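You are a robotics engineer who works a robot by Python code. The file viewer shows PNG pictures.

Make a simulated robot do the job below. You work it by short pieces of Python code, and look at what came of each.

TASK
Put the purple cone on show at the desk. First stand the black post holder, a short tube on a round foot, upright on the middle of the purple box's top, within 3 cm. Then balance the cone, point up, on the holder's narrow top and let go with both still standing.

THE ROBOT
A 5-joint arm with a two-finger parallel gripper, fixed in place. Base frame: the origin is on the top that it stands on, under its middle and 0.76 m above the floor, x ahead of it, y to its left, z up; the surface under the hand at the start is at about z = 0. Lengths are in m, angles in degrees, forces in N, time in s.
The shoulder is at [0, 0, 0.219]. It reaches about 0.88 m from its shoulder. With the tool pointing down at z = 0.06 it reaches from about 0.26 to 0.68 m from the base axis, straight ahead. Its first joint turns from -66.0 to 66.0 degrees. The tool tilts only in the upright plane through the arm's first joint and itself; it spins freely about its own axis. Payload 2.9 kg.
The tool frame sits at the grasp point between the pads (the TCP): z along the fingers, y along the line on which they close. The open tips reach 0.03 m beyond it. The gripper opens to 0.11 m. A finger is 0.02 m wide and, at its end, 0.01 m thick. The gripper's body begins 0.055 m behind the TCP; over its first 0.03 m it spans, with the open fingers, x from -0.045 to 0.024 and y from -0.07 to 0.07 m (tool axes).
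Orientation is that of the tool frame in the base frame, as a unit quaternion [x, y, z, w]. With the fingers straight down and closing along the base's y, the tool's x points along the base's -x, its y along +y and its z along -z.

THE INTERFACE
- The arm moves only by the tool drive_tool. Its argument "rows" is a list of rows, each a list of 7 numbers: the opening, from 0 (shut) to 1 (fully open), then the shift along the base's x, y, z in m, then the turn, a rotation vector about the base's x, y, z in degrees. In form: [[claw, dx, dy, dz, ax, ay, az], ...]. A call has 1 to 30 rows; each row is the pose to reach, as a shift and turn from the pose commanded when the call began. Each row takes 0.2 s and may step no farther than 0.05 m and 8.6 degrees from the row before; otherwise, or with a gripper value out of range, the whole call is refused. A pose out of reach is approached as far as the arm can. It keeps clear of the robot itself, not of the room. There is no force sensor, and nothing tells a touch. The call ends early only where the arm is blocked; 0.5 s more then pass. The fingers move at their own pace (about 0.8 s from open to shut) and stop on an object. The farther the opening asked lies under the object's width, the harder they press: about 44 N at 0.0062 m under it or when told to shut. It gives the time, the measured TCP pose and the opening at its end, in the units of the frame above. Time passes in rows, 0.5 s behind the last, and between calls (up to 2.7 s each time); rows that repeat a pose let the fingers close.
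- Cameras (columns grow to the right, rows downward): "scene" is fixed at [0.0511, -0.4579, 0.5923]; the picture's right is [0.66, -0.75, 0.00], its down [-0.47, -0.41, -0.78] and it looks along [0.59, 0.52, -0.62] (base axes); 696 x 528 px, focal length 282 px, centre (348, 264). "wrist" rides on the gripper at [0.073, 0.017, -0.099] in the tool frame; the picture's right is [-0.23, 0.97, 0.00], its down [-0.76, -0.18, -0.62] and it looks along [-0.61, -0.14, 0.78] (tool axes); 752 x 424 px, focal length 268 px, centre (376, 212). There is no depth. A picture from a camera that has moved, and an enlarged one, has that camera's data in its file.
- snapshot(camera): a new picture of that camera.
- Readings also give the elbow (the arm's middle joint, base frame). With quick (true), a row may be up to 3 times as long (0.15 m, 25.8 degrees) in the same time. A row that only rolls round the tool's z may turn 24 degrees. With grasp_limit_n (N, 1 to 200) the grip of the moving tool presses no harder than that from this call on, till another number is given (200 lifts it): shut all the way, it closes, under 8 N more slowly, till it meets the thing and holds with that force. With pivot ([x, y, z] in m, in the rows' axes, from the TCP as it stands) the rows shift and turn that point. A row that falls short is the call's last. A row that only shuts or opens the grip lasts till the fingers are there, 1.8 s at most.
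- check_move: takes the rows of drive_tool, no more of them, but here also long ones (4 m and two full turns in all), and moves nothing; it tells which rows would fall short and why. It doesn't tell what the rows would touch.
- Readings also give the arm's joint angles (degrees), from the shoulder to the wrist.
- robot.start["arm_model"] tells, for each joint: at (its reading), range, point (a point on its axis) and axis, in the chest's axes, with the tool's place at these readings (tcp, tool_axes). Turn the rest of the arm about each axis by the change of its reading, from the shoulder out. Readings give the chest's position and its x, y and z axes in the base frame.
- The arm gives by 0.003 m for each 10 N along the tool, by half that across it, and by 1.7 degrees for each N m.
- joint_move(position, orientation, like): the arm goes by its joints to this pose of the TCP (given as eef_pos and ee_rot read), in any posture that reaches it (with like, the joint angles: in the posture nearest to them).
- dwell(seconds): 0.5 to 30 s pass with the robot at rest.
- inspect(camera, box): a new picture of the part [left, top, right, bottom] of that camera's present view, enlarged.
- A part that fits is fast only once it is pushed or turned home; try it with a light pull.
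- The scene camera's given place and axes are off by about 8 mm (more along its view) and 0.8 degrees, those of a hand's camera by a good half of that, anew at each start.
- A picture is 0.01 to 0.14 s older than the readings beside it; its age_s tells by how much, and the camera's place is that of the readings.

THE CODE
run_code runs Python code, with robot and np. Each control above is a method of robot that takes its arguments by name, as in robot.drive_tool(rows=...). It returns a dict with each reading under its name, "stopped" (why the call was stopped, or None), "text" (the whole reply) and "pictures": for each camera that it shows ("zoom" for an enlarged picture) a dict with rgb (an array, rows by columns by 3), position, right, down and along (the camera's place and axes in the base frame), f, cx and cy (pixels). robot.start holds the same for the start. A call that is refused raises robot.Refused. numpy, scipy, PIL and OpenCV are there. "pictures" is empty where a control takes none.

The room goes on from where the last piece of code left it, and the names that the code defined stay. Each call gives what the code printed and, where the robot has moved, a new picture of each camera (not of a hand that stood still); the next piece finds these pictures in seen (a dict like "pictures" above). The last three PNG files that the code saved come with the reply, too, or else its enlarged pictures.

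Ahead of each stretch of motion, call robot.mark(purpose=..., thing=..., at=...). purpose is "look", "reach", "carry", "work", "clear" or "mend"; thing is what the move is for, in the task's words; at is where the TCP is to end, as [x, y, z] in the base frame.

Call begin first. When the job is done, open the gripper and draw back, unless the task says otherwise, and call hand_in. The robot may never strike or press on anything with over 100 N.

Request:
begin()

```text
The code runs in /workdir/runs/start0.
clock: 0.0
eef_pos: [0.2639, -0.285, 0.4137]
ee_rot: [0.0, 1.0, 0.0, 0.0]
width: 0.11
joint angles: [47.2, 3.8, 0.0, 81.2, 0.0, 95.0, -47.2]
elbow: [0.0345, -0.0376, 0.5517]
chest position: [0.0005, 0.0018, 0.2184]
chest axes: [[1.0, 0.0002, 0.0], [-0.0002, 1.0, 0.0], [0.0, 0.0, 1.0]]
at 0 s; pictures: scene, wrist
```

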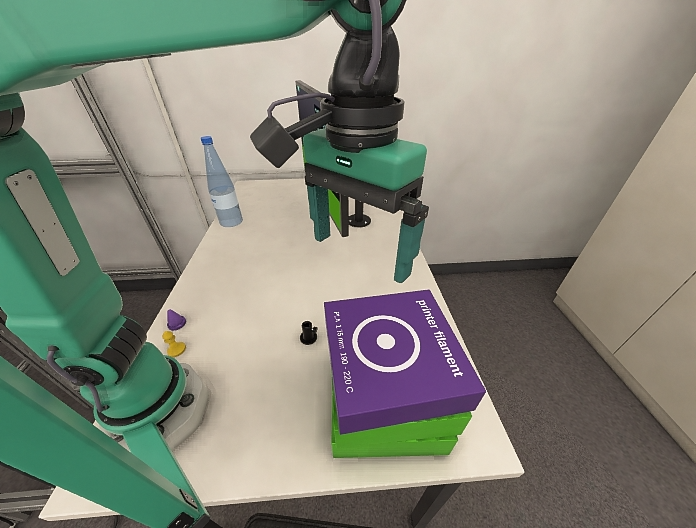

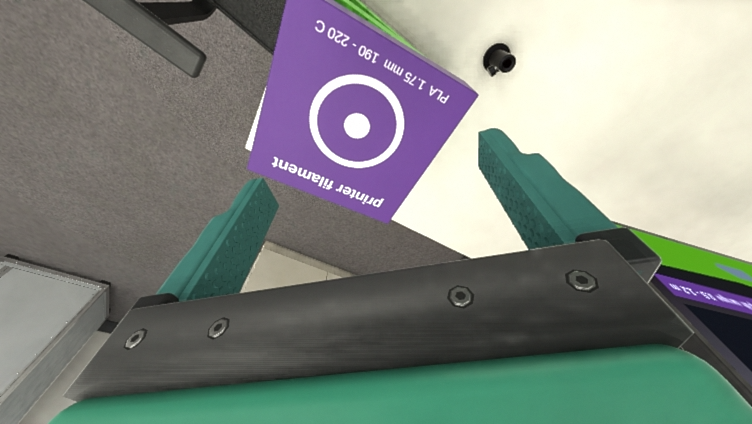

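```python
import json
from PIL import Image
print({k:v for k,v in robot.start.items() if k not in('pictures',)})
for k,p in robot.start['pictures'].items():
    print(k,{a:b for a,b in p.items() if a!='rgb'})
z1=robot.inspect(camera='scene',box=[270,300,350,360])
z2=robot.inspect(camera='scene',box=[140,295,220,365])
z3=robot.inspect(camera='wrist',box=[460,25,540,95])
for z in (z1,z2,z3):
    print({a:b for a,b in z['pictures']['zoom'].items() if a!='rgb'}, z['pictures']['zoom']['rgb'].shape)
```

```text
{'stopped': None, 'text': 'clock: 0.0\neef_pos: [0.2639, -0.285, 0.4137]\nee_rot: [0.0, 1.0, 0.0, 0.0]\nwidth: 0.11\njoint angles: [47.2, 3.8, 0.0, 81.2, 0.0, 95.0, -47.2]\nelbow: [0.0345, -0.0376, 0.5517]\nchest position: [0.0005, 0.0018, 0.2184]\nchest axes: [[1.0, 0.0002, 0.0], [-0.0002, 1.0, 0.0], [0.0, 0.0, 1.0]]', 'clock': 0.0, 'eef_pos': [0.2639, -0.285, 0.4137], 'ee_rot': [0.0, 1.0, 0.0, 0.0], 'width': 0.11, 'joint angles': [47.2, 3.8, 0.0, 81.2, 0.0, 95.0, -47.2], 'elbow': [0.0345, -0.0376, 0.5517], 'chest position': [0.0005, 0.0018, 0.2184], 'chest axes': [[1.0, 0.0002, 0.0], [-0.0002, 1.0, 0.0], [0.0, 0.0, 1.0]], 'arm_model': {'at': [47.17, 3.83, 0.0, 81.17, 0.0, 94.98, -47.18], 'range': [[-64.0, 64.0], [-84.0, 118.0], [0.0, 0.0], [2.0, 147.0], [0.0, 0.0], [-107.0, 124.0], [-172.0, 172.0]], 'point': [[0.0, 0.0, -0.119], [0.0, 0.0, 0.0], [0.0046, -0.005, 0.1018], [0.0352, -0.038, 0.3373], [0.1072, -0.1156, 0.3757], [0.2638, -0.2845, 0.3959], [0.2638, -0.2845, 0.3299]], 'axis': [[0.0, 0.0, -1.0], [0.7333, 0.6799, 0.0], [0.0, 0.0, 0.0], [0.7333, 0.6799, 0.0], [0.0, 0.0, 0.0], [0.7333, 0.6799, 0.0], [0.0001, -0.0001, -1.0]], 'slides': [False, False, False, False, False, False, False], 'tcp': [0.2638, -0.2845, 0.1949], 'tool_axes': [[-1.0, -0.0003, -0.0001], [-0.0003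, 1.0, -0.0001], [0.0001, -0.0001, -1.0]]}}
scene {'position': array([ 0.0511, -0.4579,  0.5923]), 'right': array([ 0.6586, -0.7525,  0.    ]), 'down': array([-0.4667, -0.4084, -0.7845]), 'along': array([ 0.5903,  0.5166, -0.6202]), 'f': 282.1, 'cx': 348.0, 'cy': 264.0, 'age_s': 0.028}
wrist {'position': array([ 0.1907, -0.2671,  0.5128]), 'right': array([ 2.267e-01,  9.739e-01, -3.000e-04]), 'down': array([ 0.7619, -0.1772,  0.623 ]), 'along': array([ 0.6067, -0.1415, -0.7822]), 'f': 268.2, 'cx': 376.0, 'cy': 212.0, 'age_s': 0.042}
{'position': array([ 0.0511, -0.4579,  0.5923]), 'right': array([ 0.6586, -0.7525,  0.    ]), 'down': array([-0.4667, -0.4084, -0.7845]), 'along': array([ 0.5903,  0.5166, -0.6202]), 'f': 2454.1, 'cx': 678.6, 'cy': -310.2, 'age_s': 0.028} (528, 696, 3)
{'position': array([ 0.0511, -0.4579,  0.5923]), 'right': array([ 0.6586, -0.7525,  0.    ]), 'down': array([-0.4667, -0.4084, -0.7845]), 'along': array([ 0.5903,  0.5166, -0.6202]), 'f': 2127.7, 'cx': 1615.2, 'cy': -233.8, 'age_s': 0.028} (528, 696, 3)
{'position': array([ 0.1907, -0.2671,  0.5128]), 'right': array([ 2.267e-01,  9.739e-01, -3.000e-04]), 'down': array([ 0.7619, -0.1772,  0.623 ]), 'along': array([ 0.6067, -0.1415, -0.7822]), 'f': 1624.5, 'cx': -375.1, 'cy': 1132.7, 'age_s': 0.042} (424, 752, 3)
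at 0 s; pictures: 002_zoom.png, 003_zoom.png, 004_zoom.png
```

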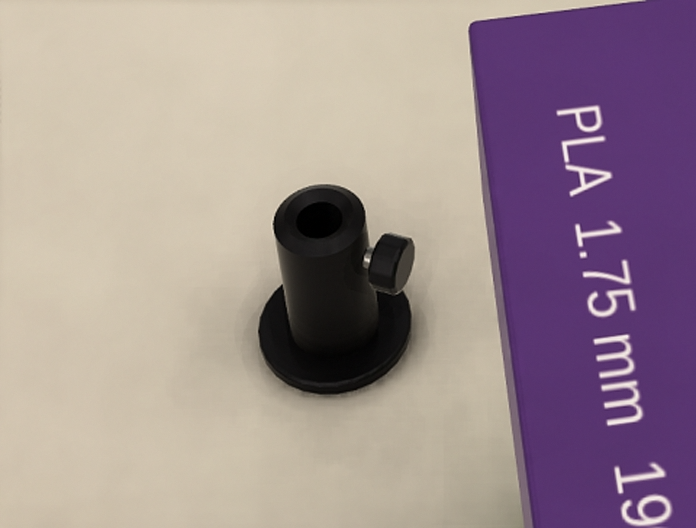

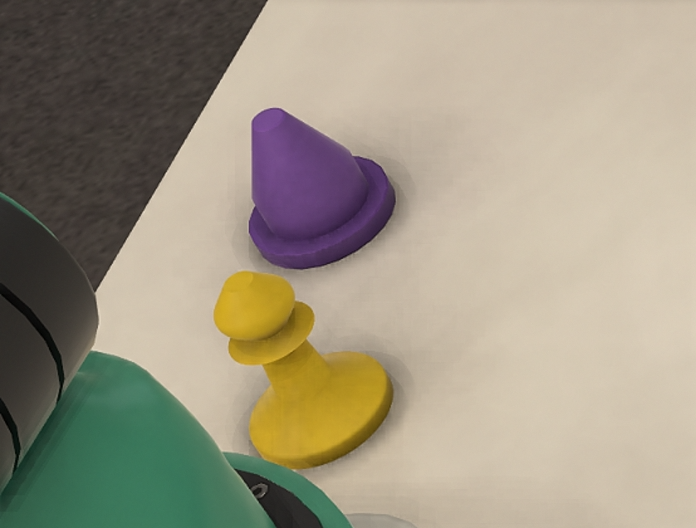

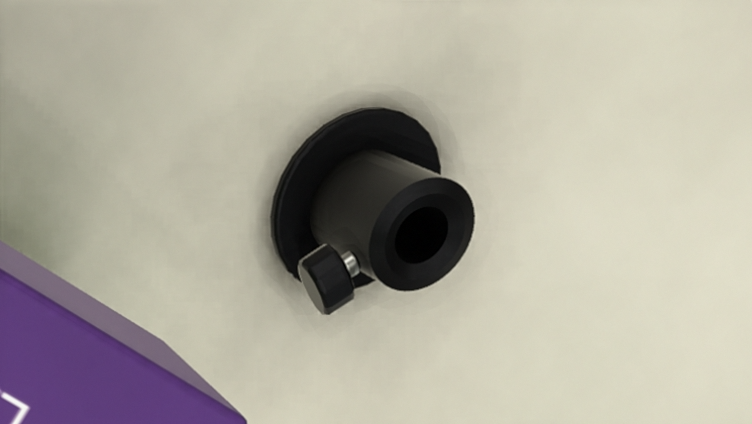

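```python
from scipy.spatial.transform import Rotation as R
def ray(p,u,v):
    d=np.array(p['along'])+np.array(p['right'])*(u-p['cx'])/p['f']+np.array(p['down'])*(v-p['cy'])/p['f']
    return np.array(p['position']),d/np.linalg.norm(d)
def onz(p,u,v,z):
    o,d=ray(p,u,v); return o+d*(z-o[2])/d[2]
def proj(p,X):
    q=np.array(X)-p['position']; w=q@p['along']
    return np.array([p['cx']+p['f']*(q@p['right'])/w,p['cy']+p['f']*(q@p['down'])/w])
def tri(*rs):
    A=np.zeros((3,3));b=np.zeros(3)
    for o,d in rs:
        M=np.eye(3)-np.outer(d,d);A+=M;b+=M@o
    X=np.linalg.solve(A,b)
    return X,[np.linalg.norm(np.cross(X-o,d)) for o,d in rs]
np.set_printoptions(precision=4,suppress=True)
S0=robot.start['pictures']['scene'];W0=robot.start['pictures']['wrist']
Z1,Z2,Z3=[z['pictures']['zoom'] for z in (z1,z2,z3)]
print('holder top',tri(ray(Z1,319,218),ray(Z3,422,234)))
print('holder foot',tri(ray(Z1,335,333),ray(Z3,357,196)))
print('knob',tri(ray(Z1,403,265),ray(Z3,314,287)))
print('box ctr',tri(ray(S0,386,341),ray(W0,357,125)))
print('corner',tri(ray(S0,324,302),ray(W0,478,94)))
print('corner',tri(ray(S0,432,291),ray(W0,391,222)))
print('corner',tri(ray(S0,485,391),ray(W0,247,167)))
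print('cone',onz(Z2,322,212,0.005),'pawn',onz(Z2,320,410,0.005))
z4=robot.inspect(camera='scene',box=[310,280,510,470])
z5=robot.inspect(camera='wrist',box=[230,0,500,230])
z6=robot.inspect(camera='scene',box=[100,120,460,400])
```

```text
holder top (array([ 0.3102, -0.0975,  0.0676]), [np.float64(0.0031468710344903983), np.float64(0.003146871034490466)])
holder foot (array([ 0.3114, -0.0949,  0.014 ]), [np.float64(0.0037501371577082936), np.float64(0.0037501371577083036)])
knob (array([ 0.3197, -0.119 ,  0.0563]), [np.float64(0.0033432686993742932), np.float64(0.003343268699374208)])
box ctr (array([ 0.3008, -0.3166,  0.2083]), [np.float64(0.0040953406505485025), np.float64(0.00409534065054842)])
corner (array([ 0.2948, -0.1817,  0.2129]), [np.float64(0.0030428481629262752), np.float64(0.003042848162926202)])
corner (array([ 0.4763, -0.3095,  0.1864]), [np.float64(0.005624893846123116), np.float64(0.005624893846123103)])
corner (array([ 0.3217, -0.4691,  0.209 ]), [np.float64(0.004389801232234828), np.float64(0.004389801232234844)])
cone [0.1201 0.2071 0.005 ] pawn [0.0841 0.125  0.005 ]
at 0 s; pictures: 005_zoom.png, 006_zoom.png, 007_zoom.png
```

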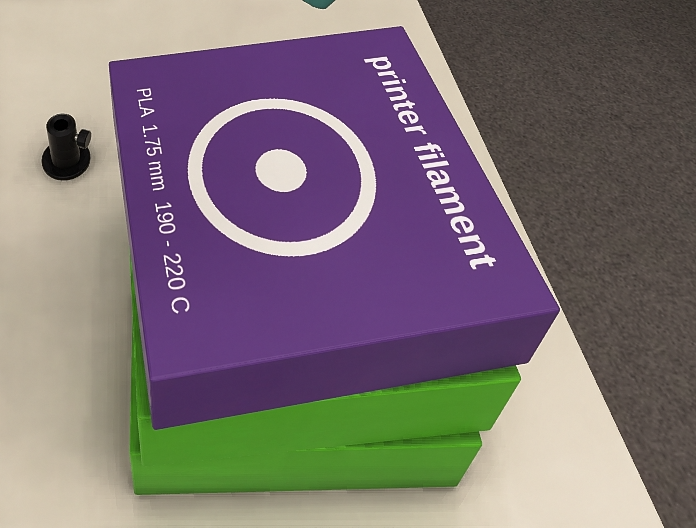

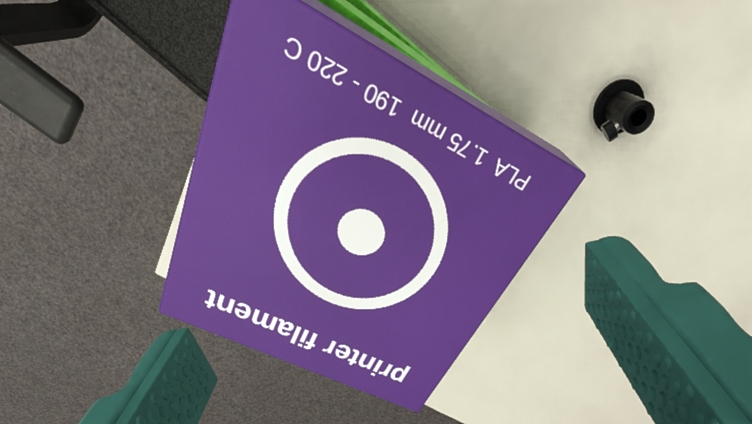

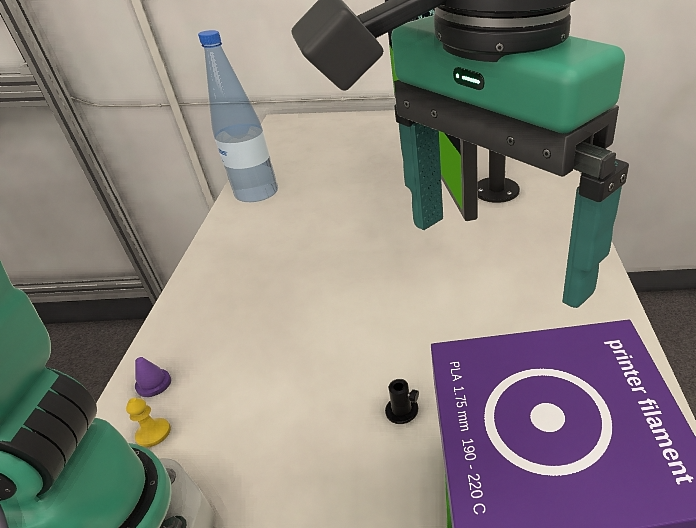

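```python
def zoom(cam,cx,cy,w=None):
    if cam=='scene': hw,hh=(58,44) if w is None else (w/2,w/2*528/696)
    else: hw,hh=(62,35) if w is None else (w/2,w/2*424/752)
    W,H=(696,528) if cam=='scene' else (752,424)
    cx=min(max(cx,hw),W-hw); cy=min(max(cy,hh),H-hh)
    return robot.inspect(camera=cam,box=[int(round(cx-hw)),int(round(cy-hh)),int(round(cx+hw)),int(round(cy+hh))])['pictures']['zoom']
def info(p): return {a:b for a,b in p.items() if a in('f','cx','cy')}
A1=zoom('scene',405,255); A2=zoom('scene',325,215); A3=zoom('scene',360,320,150)
for a in (A1,A2,A3): print(info(a))
print('monitor base',onz(S0,360,220,0),'bottle',onz(S0,231,220,0))
```

```text
{'f': 1692.5, 'cx': 6.0, 'cy': 318.0}
{'f': 1692.5, 'cx': 486.0, 'cy': 558.0}
{'f': 1306.5, 'cx': 292.4, 'cy': 4.6}
monitor base [0.8733 0.1944 0.    ] bottle [0.515  0.6038 0.    ]
at 0 s; pictures: 008_zoom.png, 009_zoom.png, 010_zoom.png
```

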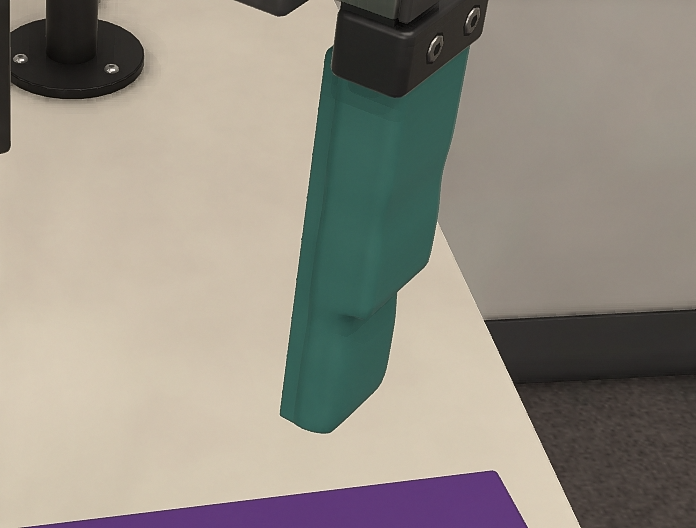

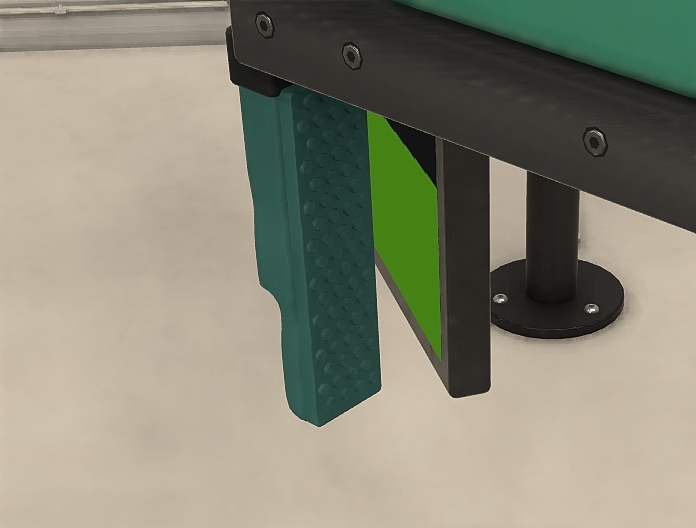

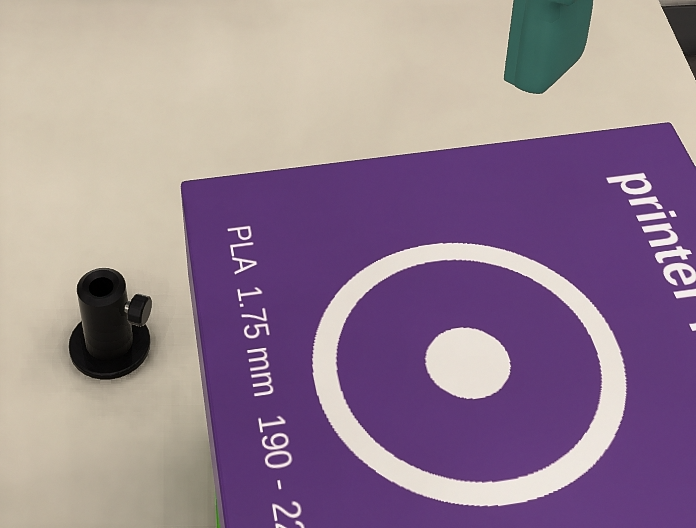

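```python
B1=zoom('wrist',255,195); B2=zoom('wrist',500,150); B3=zoom('wrist',357,125,200)
for a in (B1,B2,B3): print(info(a))
tcp=np.array(robot.start['eef_pos']);Rt=R.from_quat(robot.start['ee_rot']).as_matrix()
for s in (-1,1):
  for x in (-.01,.01):
    for y in (.055,.065):
        X=tcp+Rt@np.array([x,s*y,.03])
        print(s,x,y,'wrist',proj(B1 if s<0 else B2,X),'scene',proj(A1 if s<0 else A2,X))
```

```text
{'f': 1624.5, 'cx': 1108.9, 'cy': 315.0}
{'f': 1624.5, 'cx': -375.1, 'cy': 587.5}
{'f': 1008.4, 'cx': 447.4, 'cy': 539.1}
-1 -0.01 0.055 wrist [585.7543 273.6146] scene [311.1359 378.566 ]
-1 -0.01 0.065 wrist [493.3419 291.6131] scene [356.3376 401.3843]
-1 0.01 0.055 wrist [494.1126 104.8351] scene [250.8406 431.8343]
-1 0.01 0.065 wrist [395.1354 125.8604] scene [296.7711 456.4391]
1 -0.01 0.055 wrist [236.345  325.1382] scene [375.3259 408.6606]
1 -0.01 0.065 wrist [351.5853 302.6936] scene [343.6308 392.6605]
1 0.01 0.055 wrist [236.7462 116.7663] scene [310.9885 446.921 ]
1 0.01 0.065 wrist [362.5314  90.0463] scene [279.181  429.8818]
at 0 s; pictures: 011_zoom.png, 012_zoom.png, 013_zoom.png
```

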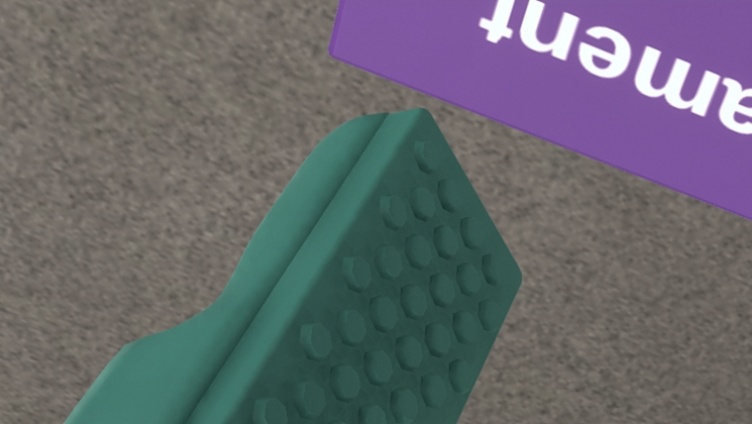

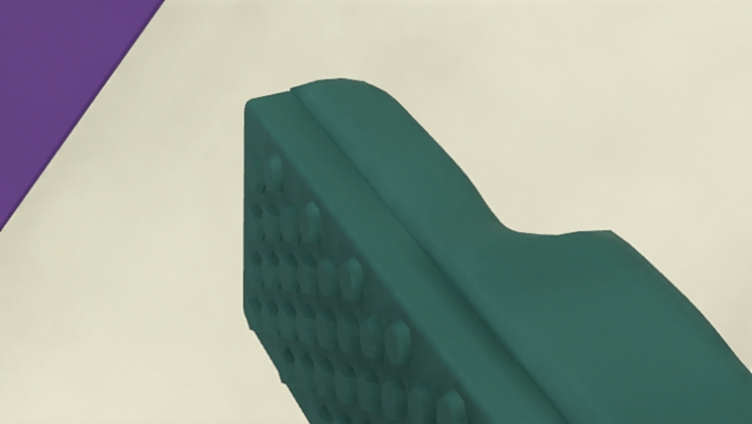

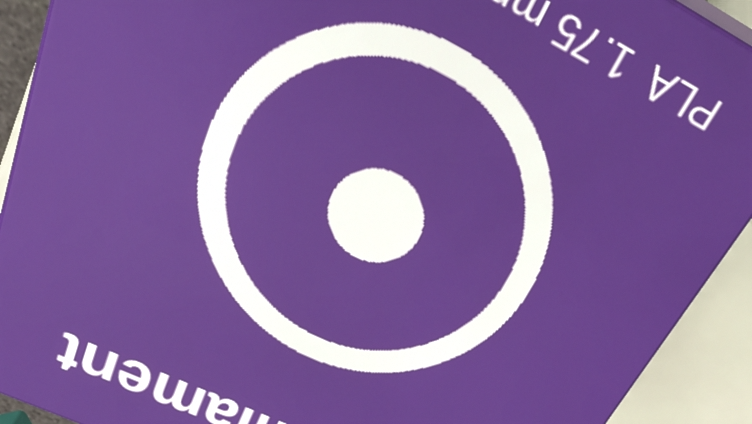

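```python
from scipy.optimize import least_squares
Z4,Z5,Z6=[z['pictures']['zoom'] for z in (z4,z5,z6)]
def pose_of(r): return (np.array(r['eef_pos']),R.from_quat(r['ee_rot']).as_matrix())
P0=pose_of(robot.start)
OBS=[]  # cam, pic, toolpose, name, u,v, sigma(px in native)
def ob(cam,p,pose,name,u,v,s=0.4): OBS.append((cam,p,pose,name,u,v,s))
ob('s',Z1,P0,'htop',319,218); ob('w',Z3,P0,'htop',422,234)
ob('s',Z1,P0,'hfoot',335,333,.6); ob('w',Z3,P0,'hfoot',359,196,.6)
ob('s',Z1,P0,'knob',404,265); ob('w',Z3,P0,'knob',314,287)
ob('s',A3,P0,'dot',468,362.5); ob('w',B3,P0,'dot',376,215)
ob('s',Z1,P0,'A',470,23); ob('w',Z3,P0,'A',247,421)
ob('s',A1,P0,'B',496,470); ob('w',Z5,P0,'B',420,413,.6)
ob('s',Z4,P0,'C',560,309,.6); ob('w',B1,P0,'C',329,54)
ob('s',Z4,P0,'D',151,378,.6)
ob('w',B1,P0,'f-+',425,106,.6); ob('w',B1,P0,'f--',524,276,.6)
ob('w',B2,P0,'f++',245,100,.6); ob('w',B2,P0,'f+-',245,320,1)
ob('s',A1,P0,'f-+',279,415,.6); ob('s',A2,P0,'f++',319,429,.6); ob('s',A2,P0,'f+-',382,389,.6)
def corr(cam,p,pose,c):
    q=dict(p)
    if cam=='s': dR=R.from_rotvec(c[3:6]).as_matrix(); dp=c[:3]
    else: dR=R.from_rotvec(pose[1]@c[9:12]).as_matrix(); dp=pose[1]@c[6:9]
    q['position']=p['position']+dp
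    for k in('right','down','along'): q[k]=dR@p[k]
    return q
PTS={'htop':[.31,-.097,.06],'hfoot':[.31,-.097,.005],'knob':[.32,-.119,.05],'dot':[.3,-.317,.2],'A':[.295,-.18,.2],'B':[.47,-.31,.2],'C':[.32,-.47,.2],'D':[.16,-.33,.2]}
EXTRA=[]
def fit(verbose=True):
    names=list(PTS)
    def unpack(x):
        return x[:12],x[12:15],{n:x[15+3*i:18+3*i] for i,n in enumerate(names)}
    def res(x):
        c,fg,P=unpack(x); r=[]
        for cam,p,pose,n,u,v,s in OBS:
            if n[0]=='f' and n[1] in '+-':
                w=pose[2] if len(pose)>2 else .11
                X=pose[0]+pose[1]@np.array([(1 if n[2]=='+' else -1)*fg[0],(1 if n[1]=='+' else -1)*(w/2+fg[1]),fg[2]])
            else: X=P[n]
            sc=p['f']/(282.1 if cam=='s' else 268.2)
            r+=list((proj(corr(cam,p,pose,c),X)-[u,v])/sc/s)
        r+=list(c[:3]/.007)+list(c[3:6]/np.radians(.6))+list(c[6:9]/.004)+list(c[9:12]/np.radians(.35))
        r+=[(fg[0]-.01)/.001,fg[1]/.0015,(fg[2]-.03)/.003]
        for n in 'ABCD': r.append((P[n][2]-P['dot'][2])/.0005)
        r+=list((P['htop']-P['hfoot'])[:2]/.0005)+[(P['hfoot'][2]-.004)/.003]
        r+=list((P['A']+P['C']-P['B']-P['D'])[:2]/.001)+[(P['B']-P['A'])@(P['D']-P['A'])/.2/.001]
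        for e in EXTRA: r+=list(e(P))
        return np.array(r)
    x0=np.r_[np.zeros(12),.01,0,.03,np.concatenate([PTS[n] for n in names])]
    s=least_squares(res,x0,x_scale=.01)
    c,fg,P=unpack(s.x); sd=np.sqrt(np.diag(np.linalg.inv(s.jac.T@s.jac)))
    if verbose:
        print('cost',s.cost,'\nscene',c[:3],np.degrees(c[3:6]),'\nwrist',c[6:9],np.degrees(c[9:]),'\nfinger',fg)
        for i,n in enumerate(names): print(n,P[n],sd[15+3*i:18+3*i])
        print([(o[0],o[3],np.round(s.fun[2*i:2*i+2],1).tolist()) for i,o in enumerate(OBS) if np.abs(s.fun[2*i:2*i+2]).max()>1.2])
    return c,fg,P
CAL,FG,P=fit()
print('AB',np.linalg.norm(P['A']-P['B']),'AD',np.linalg.norm(P['A']-P['D']),'centre',(P['A']+P['C'])/2)
print('cone',onz(corr('s',Z2,P0,CAL),322,212,.005),'pawn',onz(corr('s',Z2,P0,CAL),320,410,.005))
```

```text
cost 5.506901889944455 
scene [-0.0012  0.0021 -0.0024] [ 0.2203  0.3686 -0.123 ] 
wrist [-0.003   0.0022  0.0023] [ 0.0513 -0.1195 -0.0711] 
finger [0.01   0.0017 0.0283]
htop [ 0.3146 -0.0885  0.0532] [0.0023 0.0026 0.0033]
hfoot [ 0.3144 -0.0882  0.0041] [0.0023 0.0025 0.0029]
knob [ 0.3235 -0.1117  0.0441] [0.0027 0.003  0.0055]
dot [ 0.3036 -0.3136  0.2007] [0.0013 0.0009 0.003 ]
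A [ 0.3    -0.1741  0.2007] [0.0013 0.0016 0.003 ]
B [ 0.4616 -0.3079  0.2009] [0.0026 0.0014 0.003 ]
C [ 0.3269 -0.4693  0.2007] [0.0015 0.0023 0.003 ]
D [ 0.166  -0.3353  0.2008] [0.0016 0.0013 0.003 ]
[]
AB 0.20983871020686748 AD 0.20969319667625114 centre [ 0.3134 -0.3217  0.2007]
cone [0.1166 0.211  0.005 ] pawn [0.0804 0.1289 0.005 ]
at 0 s; pictures: none, as the robot has not moved
```

```python
from scipy.special import comb
def rot_down(xaz):  # tool pointing down, tool x at azimuth xaz
    return R.from_euler('z',xaz-180,degrees=True)*R.from_quat([0,1,0,0])
def rot_arm(pos,spin,tilt):
    # spin: tool x azimuth relative to arm azimuth; tilt>0: fingers lean in toward the base
    az=np.degrees(np.arctan2(pos[1],pos[0]))
    return R.from_euler('z',az,degrees=True)*R.from_euler('y',tilt,degrees=True)*rot_down(spin)
CMD={'p':np.array([0.2639,-0.285,0.4137]),'r':R.from_quat([0,1,0,0]),'g':1.0}
def bez(C,s):
    C=np.array(C,float);n=len(C)-1
    return sum(comb(n,i)*s**i*(1-s)**(n-i)*C[i] for i in range(n+1))
def sm(x): x=np.clip(x,0,1); return x*x*(3-2*x)
def mkrows(poses):
    return [[float(g)]+list(map(float,p-CMD['p']))+list(map(float,np.degrees((r*CMD['r'].inv()).as_rotvec()))) for p,r,g in poses]
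def steps(poses):
    pp=[(CMD['p'],CMD['r'],0)]+poses
    return max(np.linalg.norm(a[0]-b[0]) for a,b in zip(pp,pp[1:])),max(np.degrees((a[1]*b[1].inv()).magnitude()) for a,b in zip(pp,pp[1:]))
def sample(fn,n,ease=0.25):
    # fn(s)->(p,r,g); even pace by path length with soft start and end
    ss=np.linspace(0,1,301);Q=[fn(s) for s in ss]
    d=np.r_[0,np.cumsum([max(np.linalg.norm(a[0]-b[0])/.05,np.degrees((a[1]*b[1].inv()).magnitude())/8.6)+1e-9 for a,b in zip(Q,Q[1:])])]
    t=(np.arange(n)+.5)/n; v=np.minimum(1,np.minimum(t,1-t)/ease); u=np.cumsum(v)/v.sum()
    return [fn(float(np.interp(x*d[-1],d,ss))) for x in u]
def go(poses,**kw):
    r=robot.drive_tool(rows=mkrows(poses),**kw)
    CMD['p'],CMD['r'],CMD['g']=poses[-1]
    print(r['text'],'| stopped',r['stopped']); return r
Sc=corr('s',Z4,P0,CAL)
print('green bottom',onz(Sc,135,494,0),onz(Sc,459,486,0),'mid',onz(Sc,141,463,.067),onz(Sc,514,429,.067),onz(Sc,520,376,.134))
H=np.array([0.3145,-0.0885,0.15])
C=[CMD['p'].copy(),[0.29,-0.16,0.41],[H[0],H[1]+.01,0.37],[H[0],H[1],0.28],H]
def fn(s): return (bez(C,s),rot_down(180-75*min(1,s/.7)),1-0.45*sm(s/.8))
poses=sample(fn,16); print(steps(poses))
for p,r,g in poses: print(p,round(g,2))
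print(robot.check_move(rows=mkrows(poses))['text'])
```

```text
green bottom [ 0.1663 -0.3138  0.    ] [ 0.308  -0.4703  0.    ] mid [ 0.1669 -0.3217  0.067 ] [ 0.3287 -0.4805  0.067 ] [ 0.3214 -0.469   0.134 ]
(np.float64(0.04391853559313663), np.float64(8.167198000131059))
[ 0.2649 -0.2803  0.4135] 1.0
[ 0.2679 -0.2663  0.4128] 1.0
[ 0.2727 -0.2442  0.4108] 0.99
[ 0.2793 -0.2154  0.4062] 0.96
[ 0.2863 -0.1862  0.3983] 0.91
[ 0.2927 -0.161   0.3876] 0.85
[ 0.2982 -0.1398  0.3739] 0.79
[ 0.303  -0.1227  0.3572] 0.73
[ 0.3068 -0.1096  0.3374] 0.67
[ 0.3098 -0.1     0.3145] 0.61
[ 0.3119 -0.0937  0.2886] 0.57
[ 0.3138 -0.0891  0.2449] 0.55
[ 0.3144 -0.0883  0.2034] 0.55
[ 0.3145 -0.0884  0.1737] 0.55
[ 0.3145 -0.0885  0.1559] 0.55
[ 0.3145 -0.0885  0.15  ] 0.55
every row is in reach
at 0 s; pictures: scene, wrist
```

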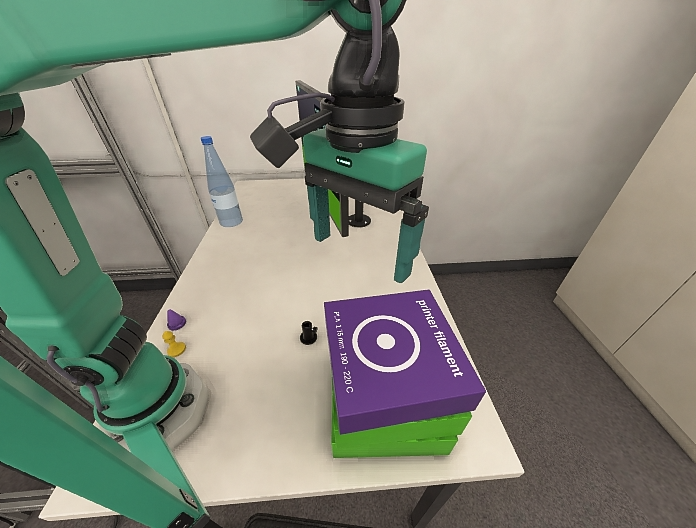

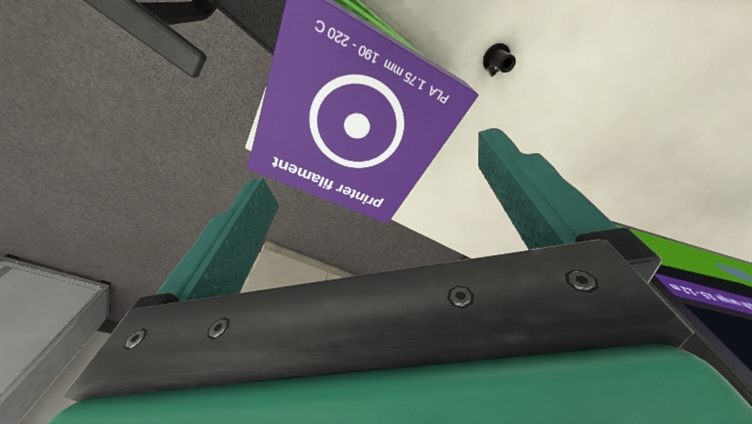

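```python
robot.mark(purpose='reach',thing='black post holder',at=[0.3145,-0.0885,0.043])
r1=go(poses); P1=pose_of(r1)+(r1['width'],); W1=r1['pictures']['wrist']; S1=r1['pictures']['scene']
Wc=corr('w',W1,P1,CAL)
for n in P: print(n,proj(Wc,P[n]))
u=proj(Wc,(P['htop']+P['hfoot'])/2)
C1=zoom('wrist',u[0],u[1],160); C2=zoom('scene',308,333); C3=zoom('scene',310,275)
for n in('htop','hfoot','knob'): print(n,proj(corr('w',C1,P1,CAL),P[n]))
```

```text
clock: 3.7
eef_pos: [0.3152, -0.0899, 0.1497]
ee_rot: [0.609, 0.793, -0.001, 0.0]
width: 0.0604
joint angles: [15.8, 4.2, 0.0, 127.7, 0.0, 48.0, 59.3]
elbow: [0.0552, -0.0162, 0.5558]
joints allow a turn about the tool's z of: [110.0, -230.0]
chest position: [0.0005, 0.0018, 0.2184]
chest axes: [[1.0, 0.0, 0.0], [0.0, 1.0, 0.0], [0.0, 0.0, 1.0]] | stopped None
Traceback (most recent call last):
  File "code7", line 3, in <module>
    r1=go(poses); P1=pose_of(r1)+(r1['width'],); W1=r1['pictures']['wrist']; S1=r1['pictures']['scene']
                                                    ~~~~~~~~~~~~~~^^^^^^^^^
KeyError: 'wrist'
at 4 s; pictures: scene, wrist
```

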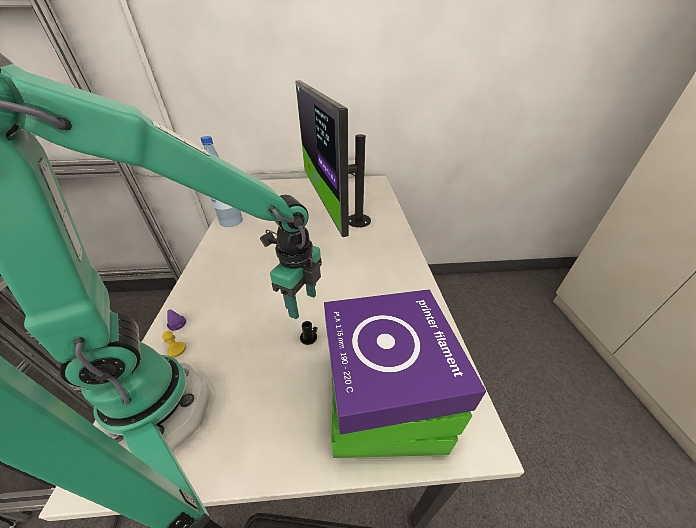

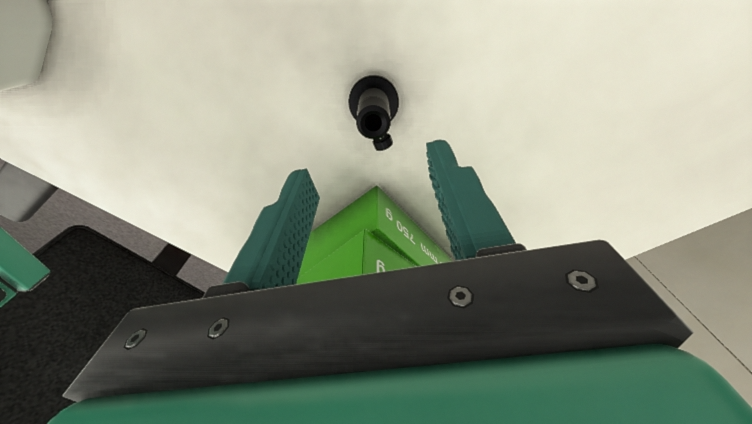

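```python
W1=seen['wrist']; S1=seen['scene']
print({a:b for a,b in W1.items() if a!='rgb'})
Wc=corr('w',W1,P1,CAL)
C1=zoom('wrist',376,112,160); C2=zoom('wrist',370,175,200); C3=zoom('scene',305,305)
for n in('htop','hfoot','knob'): print(n,proj(corr('w',C1,P1,CAL),P[n]))
def fpt(pose,sy,sx,fg=None):
    fg=FG if fg is None else fg
    return pose[0]+pose[1]@np.array([sx*fg[0],sy*(pose[2]/2+fg[1]),fg[2]])
for sy in(-1,1):
    for sx in(-1,1): print(sy,sx,proj(corr('w',C2,P1,CAL),fpt(P1,sy,sx)),proj(corr('s',C3,P1,CAL),fpt(P1,sy,sx)))
```

```text
{'position': array([ 0.3125, -0.0132,  0.2495]), 'right': array([0.9996, 0.0297, 0.0016]), 'down': array([ 0.0222, -0.7818,  0.6231]), 'along': array([ 0.0198, -0.6228, -0.7821]), 'f': 268.2, 'cx': 376.0, 'cy': 212.0, 'age_s': 0.022}
htop [355.0069 270.7222]
hfoot [357.0552 171.9908]
knob [404.3402 384.641 ]
-1 -1 [194.3744 304.1655] [319.6726 334.0626]
-1 1 [145.146 193.535] [273.9277 315.9098]
1 -1 [609.8114 222.2897] [411.6524 220.3295]
1 1 [594.7431  96.9067] [368.0338 204.5968]
at 4 s; pictures: 018_zoom.png, 019_zoom.png, 020_zoom.png
```

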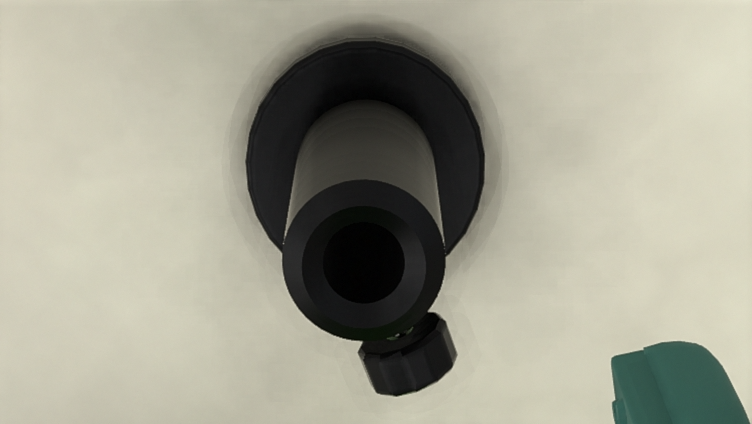

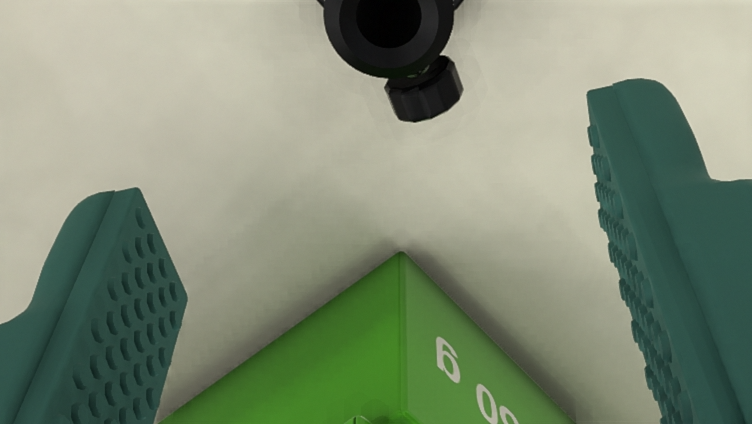

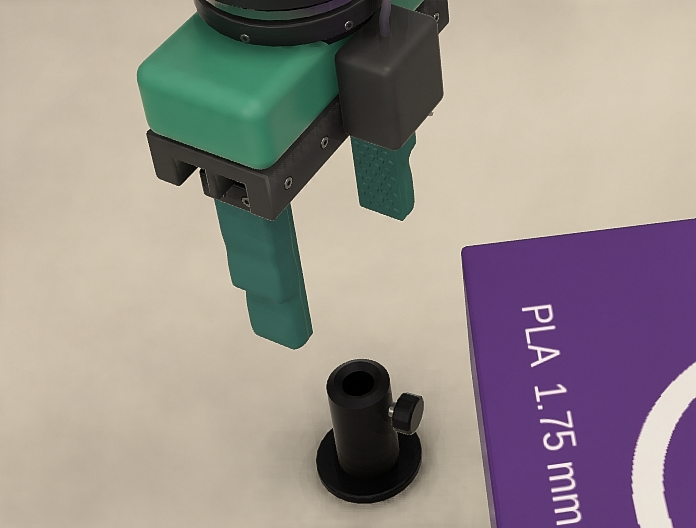

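```python
TC=np.array([0.0732,0.0174,-0.0993])
def camR(p): return np.c_[p['right'],p['down'],p['along']]
RC=R.from_quat([0,1,0,0]).as_matrix().T@camR(W0)
RC=R.from_matrix(np.array(robot.start['arm_model']['tool_axes'])@camR(W0)).as_matrix()
def pose_cam(p,w):
    Rt=R.from_matrix(camR(p)@RC.T).as_matrix()
    return (p['position']-Rt@TC,Rt,w)
P0n=pose_cam(W0,.11); P1n=pose_cam(W1,.0605); print(P0n,P1n)
OBS[:]=[(o[0],o[1],P0n)+o[3:] for o in OBS]
P1=P1n
ob('w',C1,P1,'htop',363.5,262,.3); ob('w',C1,P1,'hfoot',365.5,163,.5)
ob('w',C2,P1,'f-+',138,186,.5); ob('w',C2,P1,'f--',188,299,.5); ob('w',C2,P1,'f++',587,90,.5)
ob('s',C3,P1,'f--',313,333,.5); ob('s',C3,P1,'f++',360,206,.5); ob('s',C3,P1,'f+-',404,221,.5)
CAL,FG,P=fit()
Wc=corr('w',C1,P1,CAL)
print('top dia',np.linalg.norm(onz(Wc,282,262,P['htop'][2]-.002)-onz(Wc,445,262,P['htop'][2]-.002)),'flat',np.linalg.norm(onz(Wc,302,266,P['htop'][2])-onz(Wc,424,266,P['htop'][2])),'foot',np.linalg.norm(onz(Wc,247,163,.004)-onz(Wc,484,163,.004)))
print('green corner',onz(corr('w',C2,P1,CAL),402,251,0))
print('centre',(P['A']+P['C'])/2)
print('cone',onz(corr('s',Z2,P0,CAL),322,212,.005),'pawn',onz(corr('s',Z2,P0,CAL),320,410,.005))
```

```text
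(array([ 0.2639, -0.2845,  0.4135]), array([[-1.    , -0.0003,  0.0001],
       [-0.0003,  1.    , -0.0001],
       [-0.0001, -0.0001, -1.    ]]), 0.11) (array([ 0.3146, -0.0884,  0.1502]), array([[-0.2559,  0.9667,  0.0019],
       [ 0.9667,  0.2559, -0.0002],
       [-0.0007,  0.0017, -1.    ]]), 0.0605)
cost 6.690465193160555 
scene [ 0.0006  0.0049 -0.0037] [ 0.1356  0.3035 -0.1987] 
wrist [-0.0035  0.0023  0.0033] [-0.0181 -0.2915 -0.0662] 
finger [0.0099 0.0009 0.0273]
htop [ 0.3165 -0.0878  0.0531] [0.0003 0.0004 0.002 ]
hfoot [ 0.3165 -0.0876  0.0039] [0.0004 0.0005 0.0021]
knob [ 0.3251 -0.1115  0.045 ] [0.0018 0.0021 0.0049]
dot [ 0.3042 -0.3127  0.2023] [0.0009 0.0006 0.0026]
A [ 0.3008 -0.1742  0.2022] [0.0009 0.0009 0.0027]
B [ 0.4613 -0.3073  0.2024] [0.002  0.0009 0.0027]
C [ 0.3273 -0.4673  0.2022] [0.0012 0.0015 0.0027]
D [ 0.1676 -0.3342  0.2024] [0.001  0.001  0.0027]
[]
top dia 0.025545289513885867 flat 0.018961986031685543 foot 0.04391016506516581
green corner [ 0.3223 -0.1767  0.    ]
centre [ 0.314  -0.3208  0.2022]
cone [0.1197 0.2104 0.005 ] pawn [0.0835 0.1287 0.005 ]
at 4 s; pictures: none, as the robot has not moved
```

```python
G=np.array([0.3165,-0.0877,0.044]); p0=CMD['p'].copy(); r0=CMD['r']
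def fn(s):
    p=p0+(G-p0)*np.array([sm(s/.5),sm(s/.5),s]); return (p,r0,.55)
poses=sample(fn,7,.35); poses.append((G,r0,0.0)); print(steps(poses))
r2=go(poses,grasp_limit_n=25)
```

```text
(np.float64(0.02289238754154868), np.float64(0.0))
clock: 7.5
eef_pos: [0.3155, -0.0862, 0.0428]
ee_rot: [0.609, 0.793, -0.001, 0.0]
width: 0.0248
joint angles: [15.3, 19.3, 0.0, 132.2, 0.0, 28.4, 59.8]
elbow: [0.1342, -0.0351, 0.5283]
joints allow a turn about the tool's z of: [110.0, -230.0]
chest position: [0.0005, 0.0018, 0.2184]
chest axes: [[1.0, 0.0, 0.0], [0.0, 1.0, 0.0], [0.0, 0.0, 1.0]] | stopped None
at 8 s; pictures: scene, wrist
```

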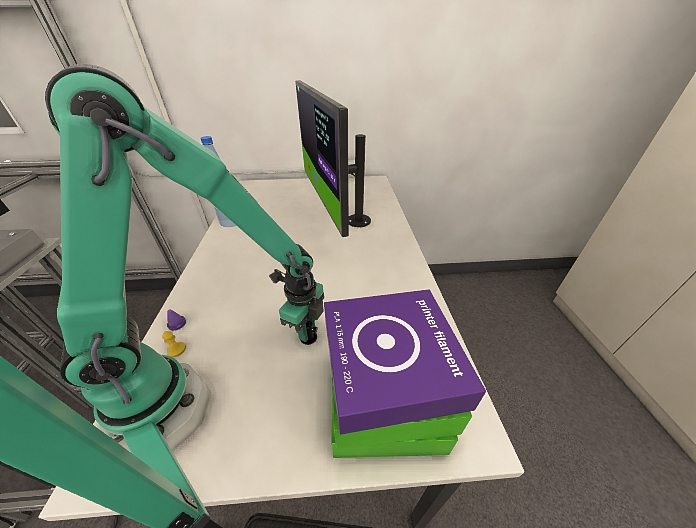

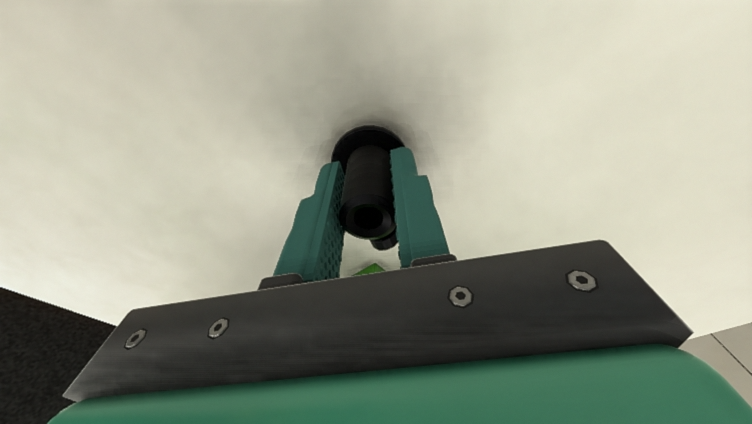

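```python
W2=seen['wrist'];P2=pose_cam(W2,.0248);print(P2)
D1=zoom('wrist',370,185,250); D2=zoom('scene',305,325)
def boost(p,name,g=0.55):
    a=(255*(p['rgb']/255.)**g).astype(np.uint8); Image.fromarray(a).save(name)
boost(D1,'a.png');boost(D2,'b.png')
for n in('htop','hfoot'): print(n,proj(corr('w',D1,P2,CAL),P[n]),proj(corr('s',D2,P2,CAL),P[n]))
for sy in(-1,1):
    for sx in(-1,1): print(sy,sx,proj(corr('w',D1,P2,CAL),fpt(P2,sy,sx)),proj(corr('s',D2,P2,CAL),fpt(P2,sy,sx)))
```

```text
(array([ 0.3152, -0.0854,  0.0438]), array([[-0.2583,  0.9661, -0.    ],
       [ 0.9661,  0.2583, -0.0012],
       [-0.0011, -0.0003, -1.    ]]), 0.0248)
htop [377.8213 320.8233] [358.4659 263.6841]
hfoot [381.4372 149.6288] [369.2985 339.6522]
-1 -1 [316.5746 233.3419] [363.5949 352.7085]
-1 1 [283.604 140.152] [322.8092 335.3437]
1 -1 [458.3107 205.7177] [397.982  304.9161]
1 1 [437.1991 107.4236] [357.9355 288.4649]
at 8 s; pictures: a.png, b.png
```

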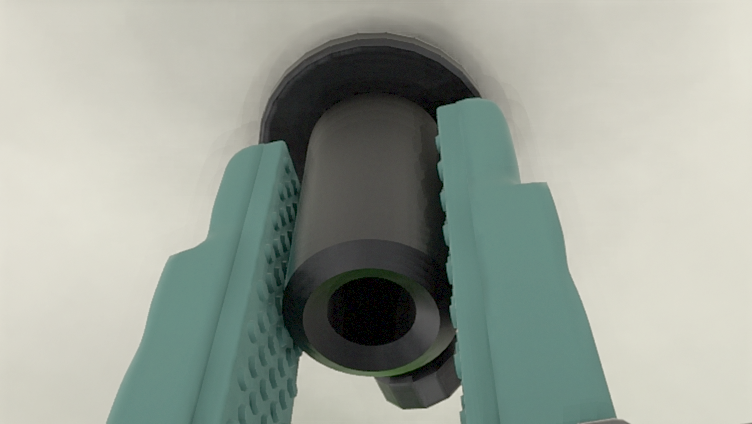

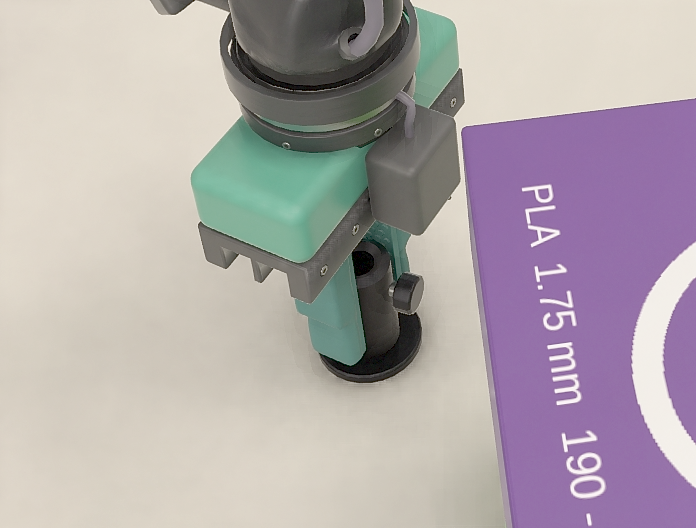

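```python
def cmdpose(w): return (CMD['p'].copy(),CMD['r'].as_matrix(),w)
def at_pose(p,pose):
    q=dict(p); M=pose[1]@RC
    q['position']=pose[0]+pose[1]@TC; q['right'],q['down'],q['along']=M[:,0],M[:,1],M[:,2]
    return q
P2=cmdpose(.0248)
ob('w',at_pose(D1,P2),P2,'htop',371,311,1.0)
ob('w',at_pose(D1,P2),P2,'f-+',284,140,.5); ob('w',at_pose(D1,P2),P2,'f++',437,107,.5)
ob('s',D2,P2,'f--',366,352,.6)
CAL,FG,P=fit()
T=np.array([0.314,-0.321,0.275]); G=CMD['p'].copy(); r0=CMD['r']
C=[G,G+[0,0,.14],G+[0,0.005,.27],G+[0,-.01,.30],[T[0],T[1]+.07,.32],[T[0],T[1],.315],T]
poses=sample(lambda s:(bez(C,s),r0,0.0),16); print(steps(poses))
for p,r,g in poses: print(p)
```

```text
cost 7.670629078467113 
scene [ 0.0008  0.0051 -0.004 ] [ 0.1188  0.2765 -0.1799] 
wrist [-0.0035  0.0021  0.0036] [-0.0616 -0.3384 -0.0978] 
finger [0.0098 0.0008 0.0274]
htop [ 0.3166 -0.0878  0.0534] [0.0002 0.0004 0.0019]
hfoot [ 0.3166 -0.0876  0.0042] [0.0003 0.0004 0.002 ]
knob [ 0.3257 -0.111   0.0441] [0.0017 0.002  0.0048]
dot [ 0.3045 -0.3126  0.202 ] [0.0009 0.0005 0.0026]
A [ 0.301  -0.1741  0.2019] [0.0009 0.0009 0.0026]
B [ 0.4616 -0.3071  0.2022] [0.0019 0.0008 0.0026]
C [ 0.3277 -0.4671  0.2019] [0.0011 0.0013 0.0026]
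D [ 0.1679 -0.3341  0.2021] [0.0008 0.0009 0.0026]
[]
(np.float64(0.03946356286364387), np.float64(0.0))
[ 0.3165 -0.0877  0.0489]
[ 0.3165 -0.0877  0.0637]
[ 0.3165 -0.0876  0.0884]
[ 0.3165 -0.0876  0.1229]
[ 0.3165 -0.0883  0.1624]
[ 0.3164 -0.0909  0.2018]
[ 0.3164 -0.0977  0.2406]
[ 0.3162 -0.1135  0.2766]
[ 0.3158 -0.1425  0.3028]
[ 0.3153 -0.1798  0.3149]
[ 0.3149 -0.2192  0.3171]
[ 0.3145 -0.2584  0.3131]
[ 0.3142 -0.2918  0.3045]
[ 0.314  -0.3131  0.2924]
[ 0.314  -0.3205  0.2799]
[ 0.314 -0.321  0.275]
at 8 s; pictures: none, as the robot has not moved
```

```python
robot.mark(purpose='carry',thing='black post holder',at=[0.314,-0.321,0.246])
r3=go(poses); P3=cmdpose(.0248)
E1=zoom('wrist',370,185,250); E2=zoom('scene',392,325,150); E3=robot.snapshot(camera='wrist')['pictures']['wrist']
boost(E1,'a.png',.7);boost(E2,'b.png',.7)
for n in ('dot','A','B','C','D'): print(n,proj(corr('w',at_pose(E3,P3),P3,CAL),P[n]))
print(info(E1),info(E2))
```

```text
clock: 11.2
eef_pos: [0.3137, -0.3207, 0.2753]
ee_rot: [0.609, 0.793, -0.001, 0.0]
width: 0.0
joint angles: [45.6, 14.5, 0.0, 91.3, 0.0, 74.1, 29.4]
elbow: [0.0789, -0.0781, 0.5438]
joints allow a turn about the tool's z of: [140.0, -200.0]
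chest position: [0.0005, 0.0018, 0.2184]
chest axes: [[1.0, 0.0, 0.0], [0.0, 1.0, 0.0], [0.0, 0.0, 1.0]] | stopped None
dot [355.8458 123.8855]
A [ 339.2032 -310.1802]
B [602.0684 123.5833]
C [380.9295 276.4799]
D [153.9989 148.5091]
{'f': 806.7, 'cx': 394.0, 'cy': 293.2} {'f': 1306.5, 'cx': 144.2, 'cy': -18.5}
at 11 s; pictures: scene, wrist, a.png, b.png
```

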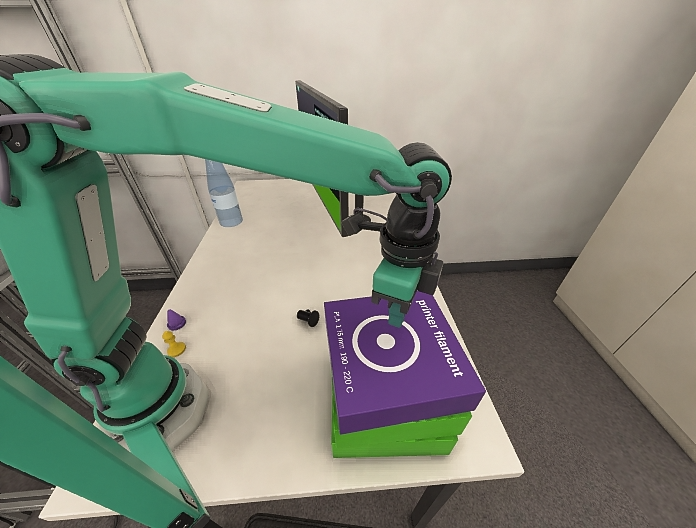

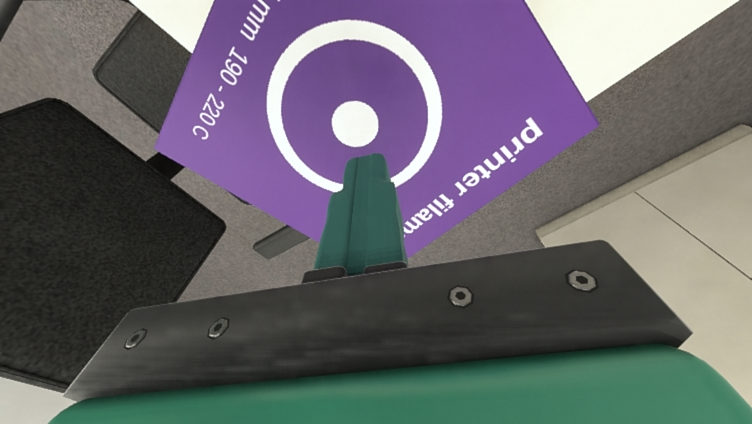

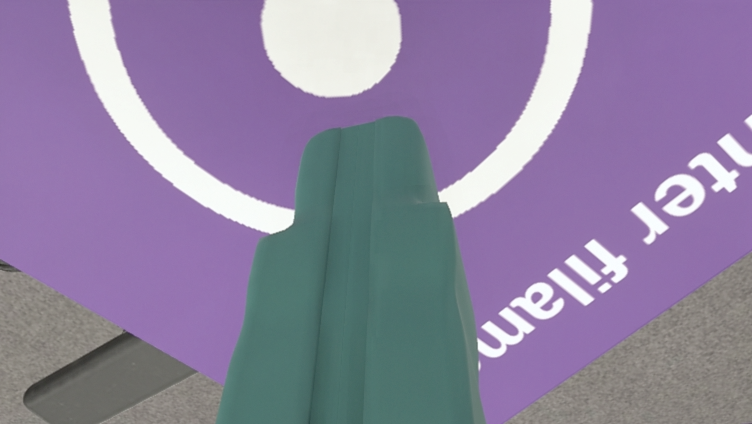

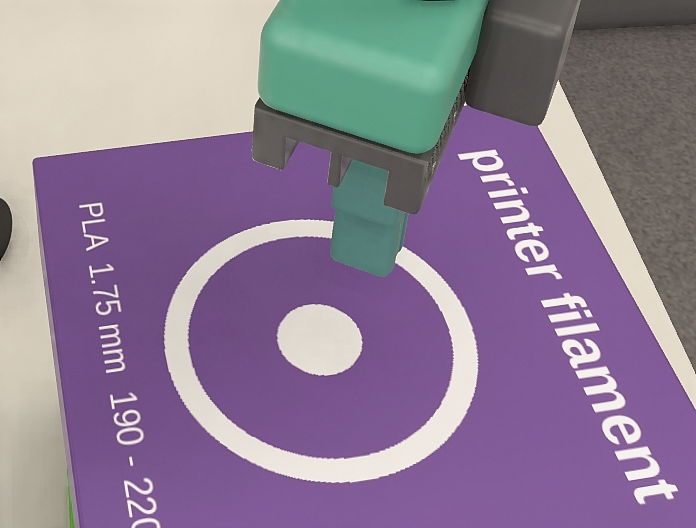

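```python
F1=zoom('scene',308,318,60); F2=robot.inspect(camera='scene',box=[310,280,510,470])['pictures']['zoom']
boost(F1,'a.png',.5); Image.fromarray(F2['rgb']).save('b.png')
print(info(F1))
print(r3['text'])
```

```text
{'f': 3237.7, 'cx': 807.1, 'cy': -355.8}
clock: 11.2
eef_pos: [0.3137, -0.3207, 0.2753]
ee_rot: [0.609, 0.793, -0.001, 0.0]
width: 0.0
joint angles: [45.6, 14.5, 0.0, 91.3, 0.0, 74.1, 29.4]
elbow: [0.0789, -0.0781, 0.5438]
joints allow a turn about the tool's z of: [140.0, -200.0]
chest position: [0.0005, 0.0018, 0.2184]
chest axes: [[1.0, 0.0, 0.0], [0.0, 1.0, 0.0], [0.0, 0.0, 1.0]]
at 11 s; pictures: a.png, b.png
```

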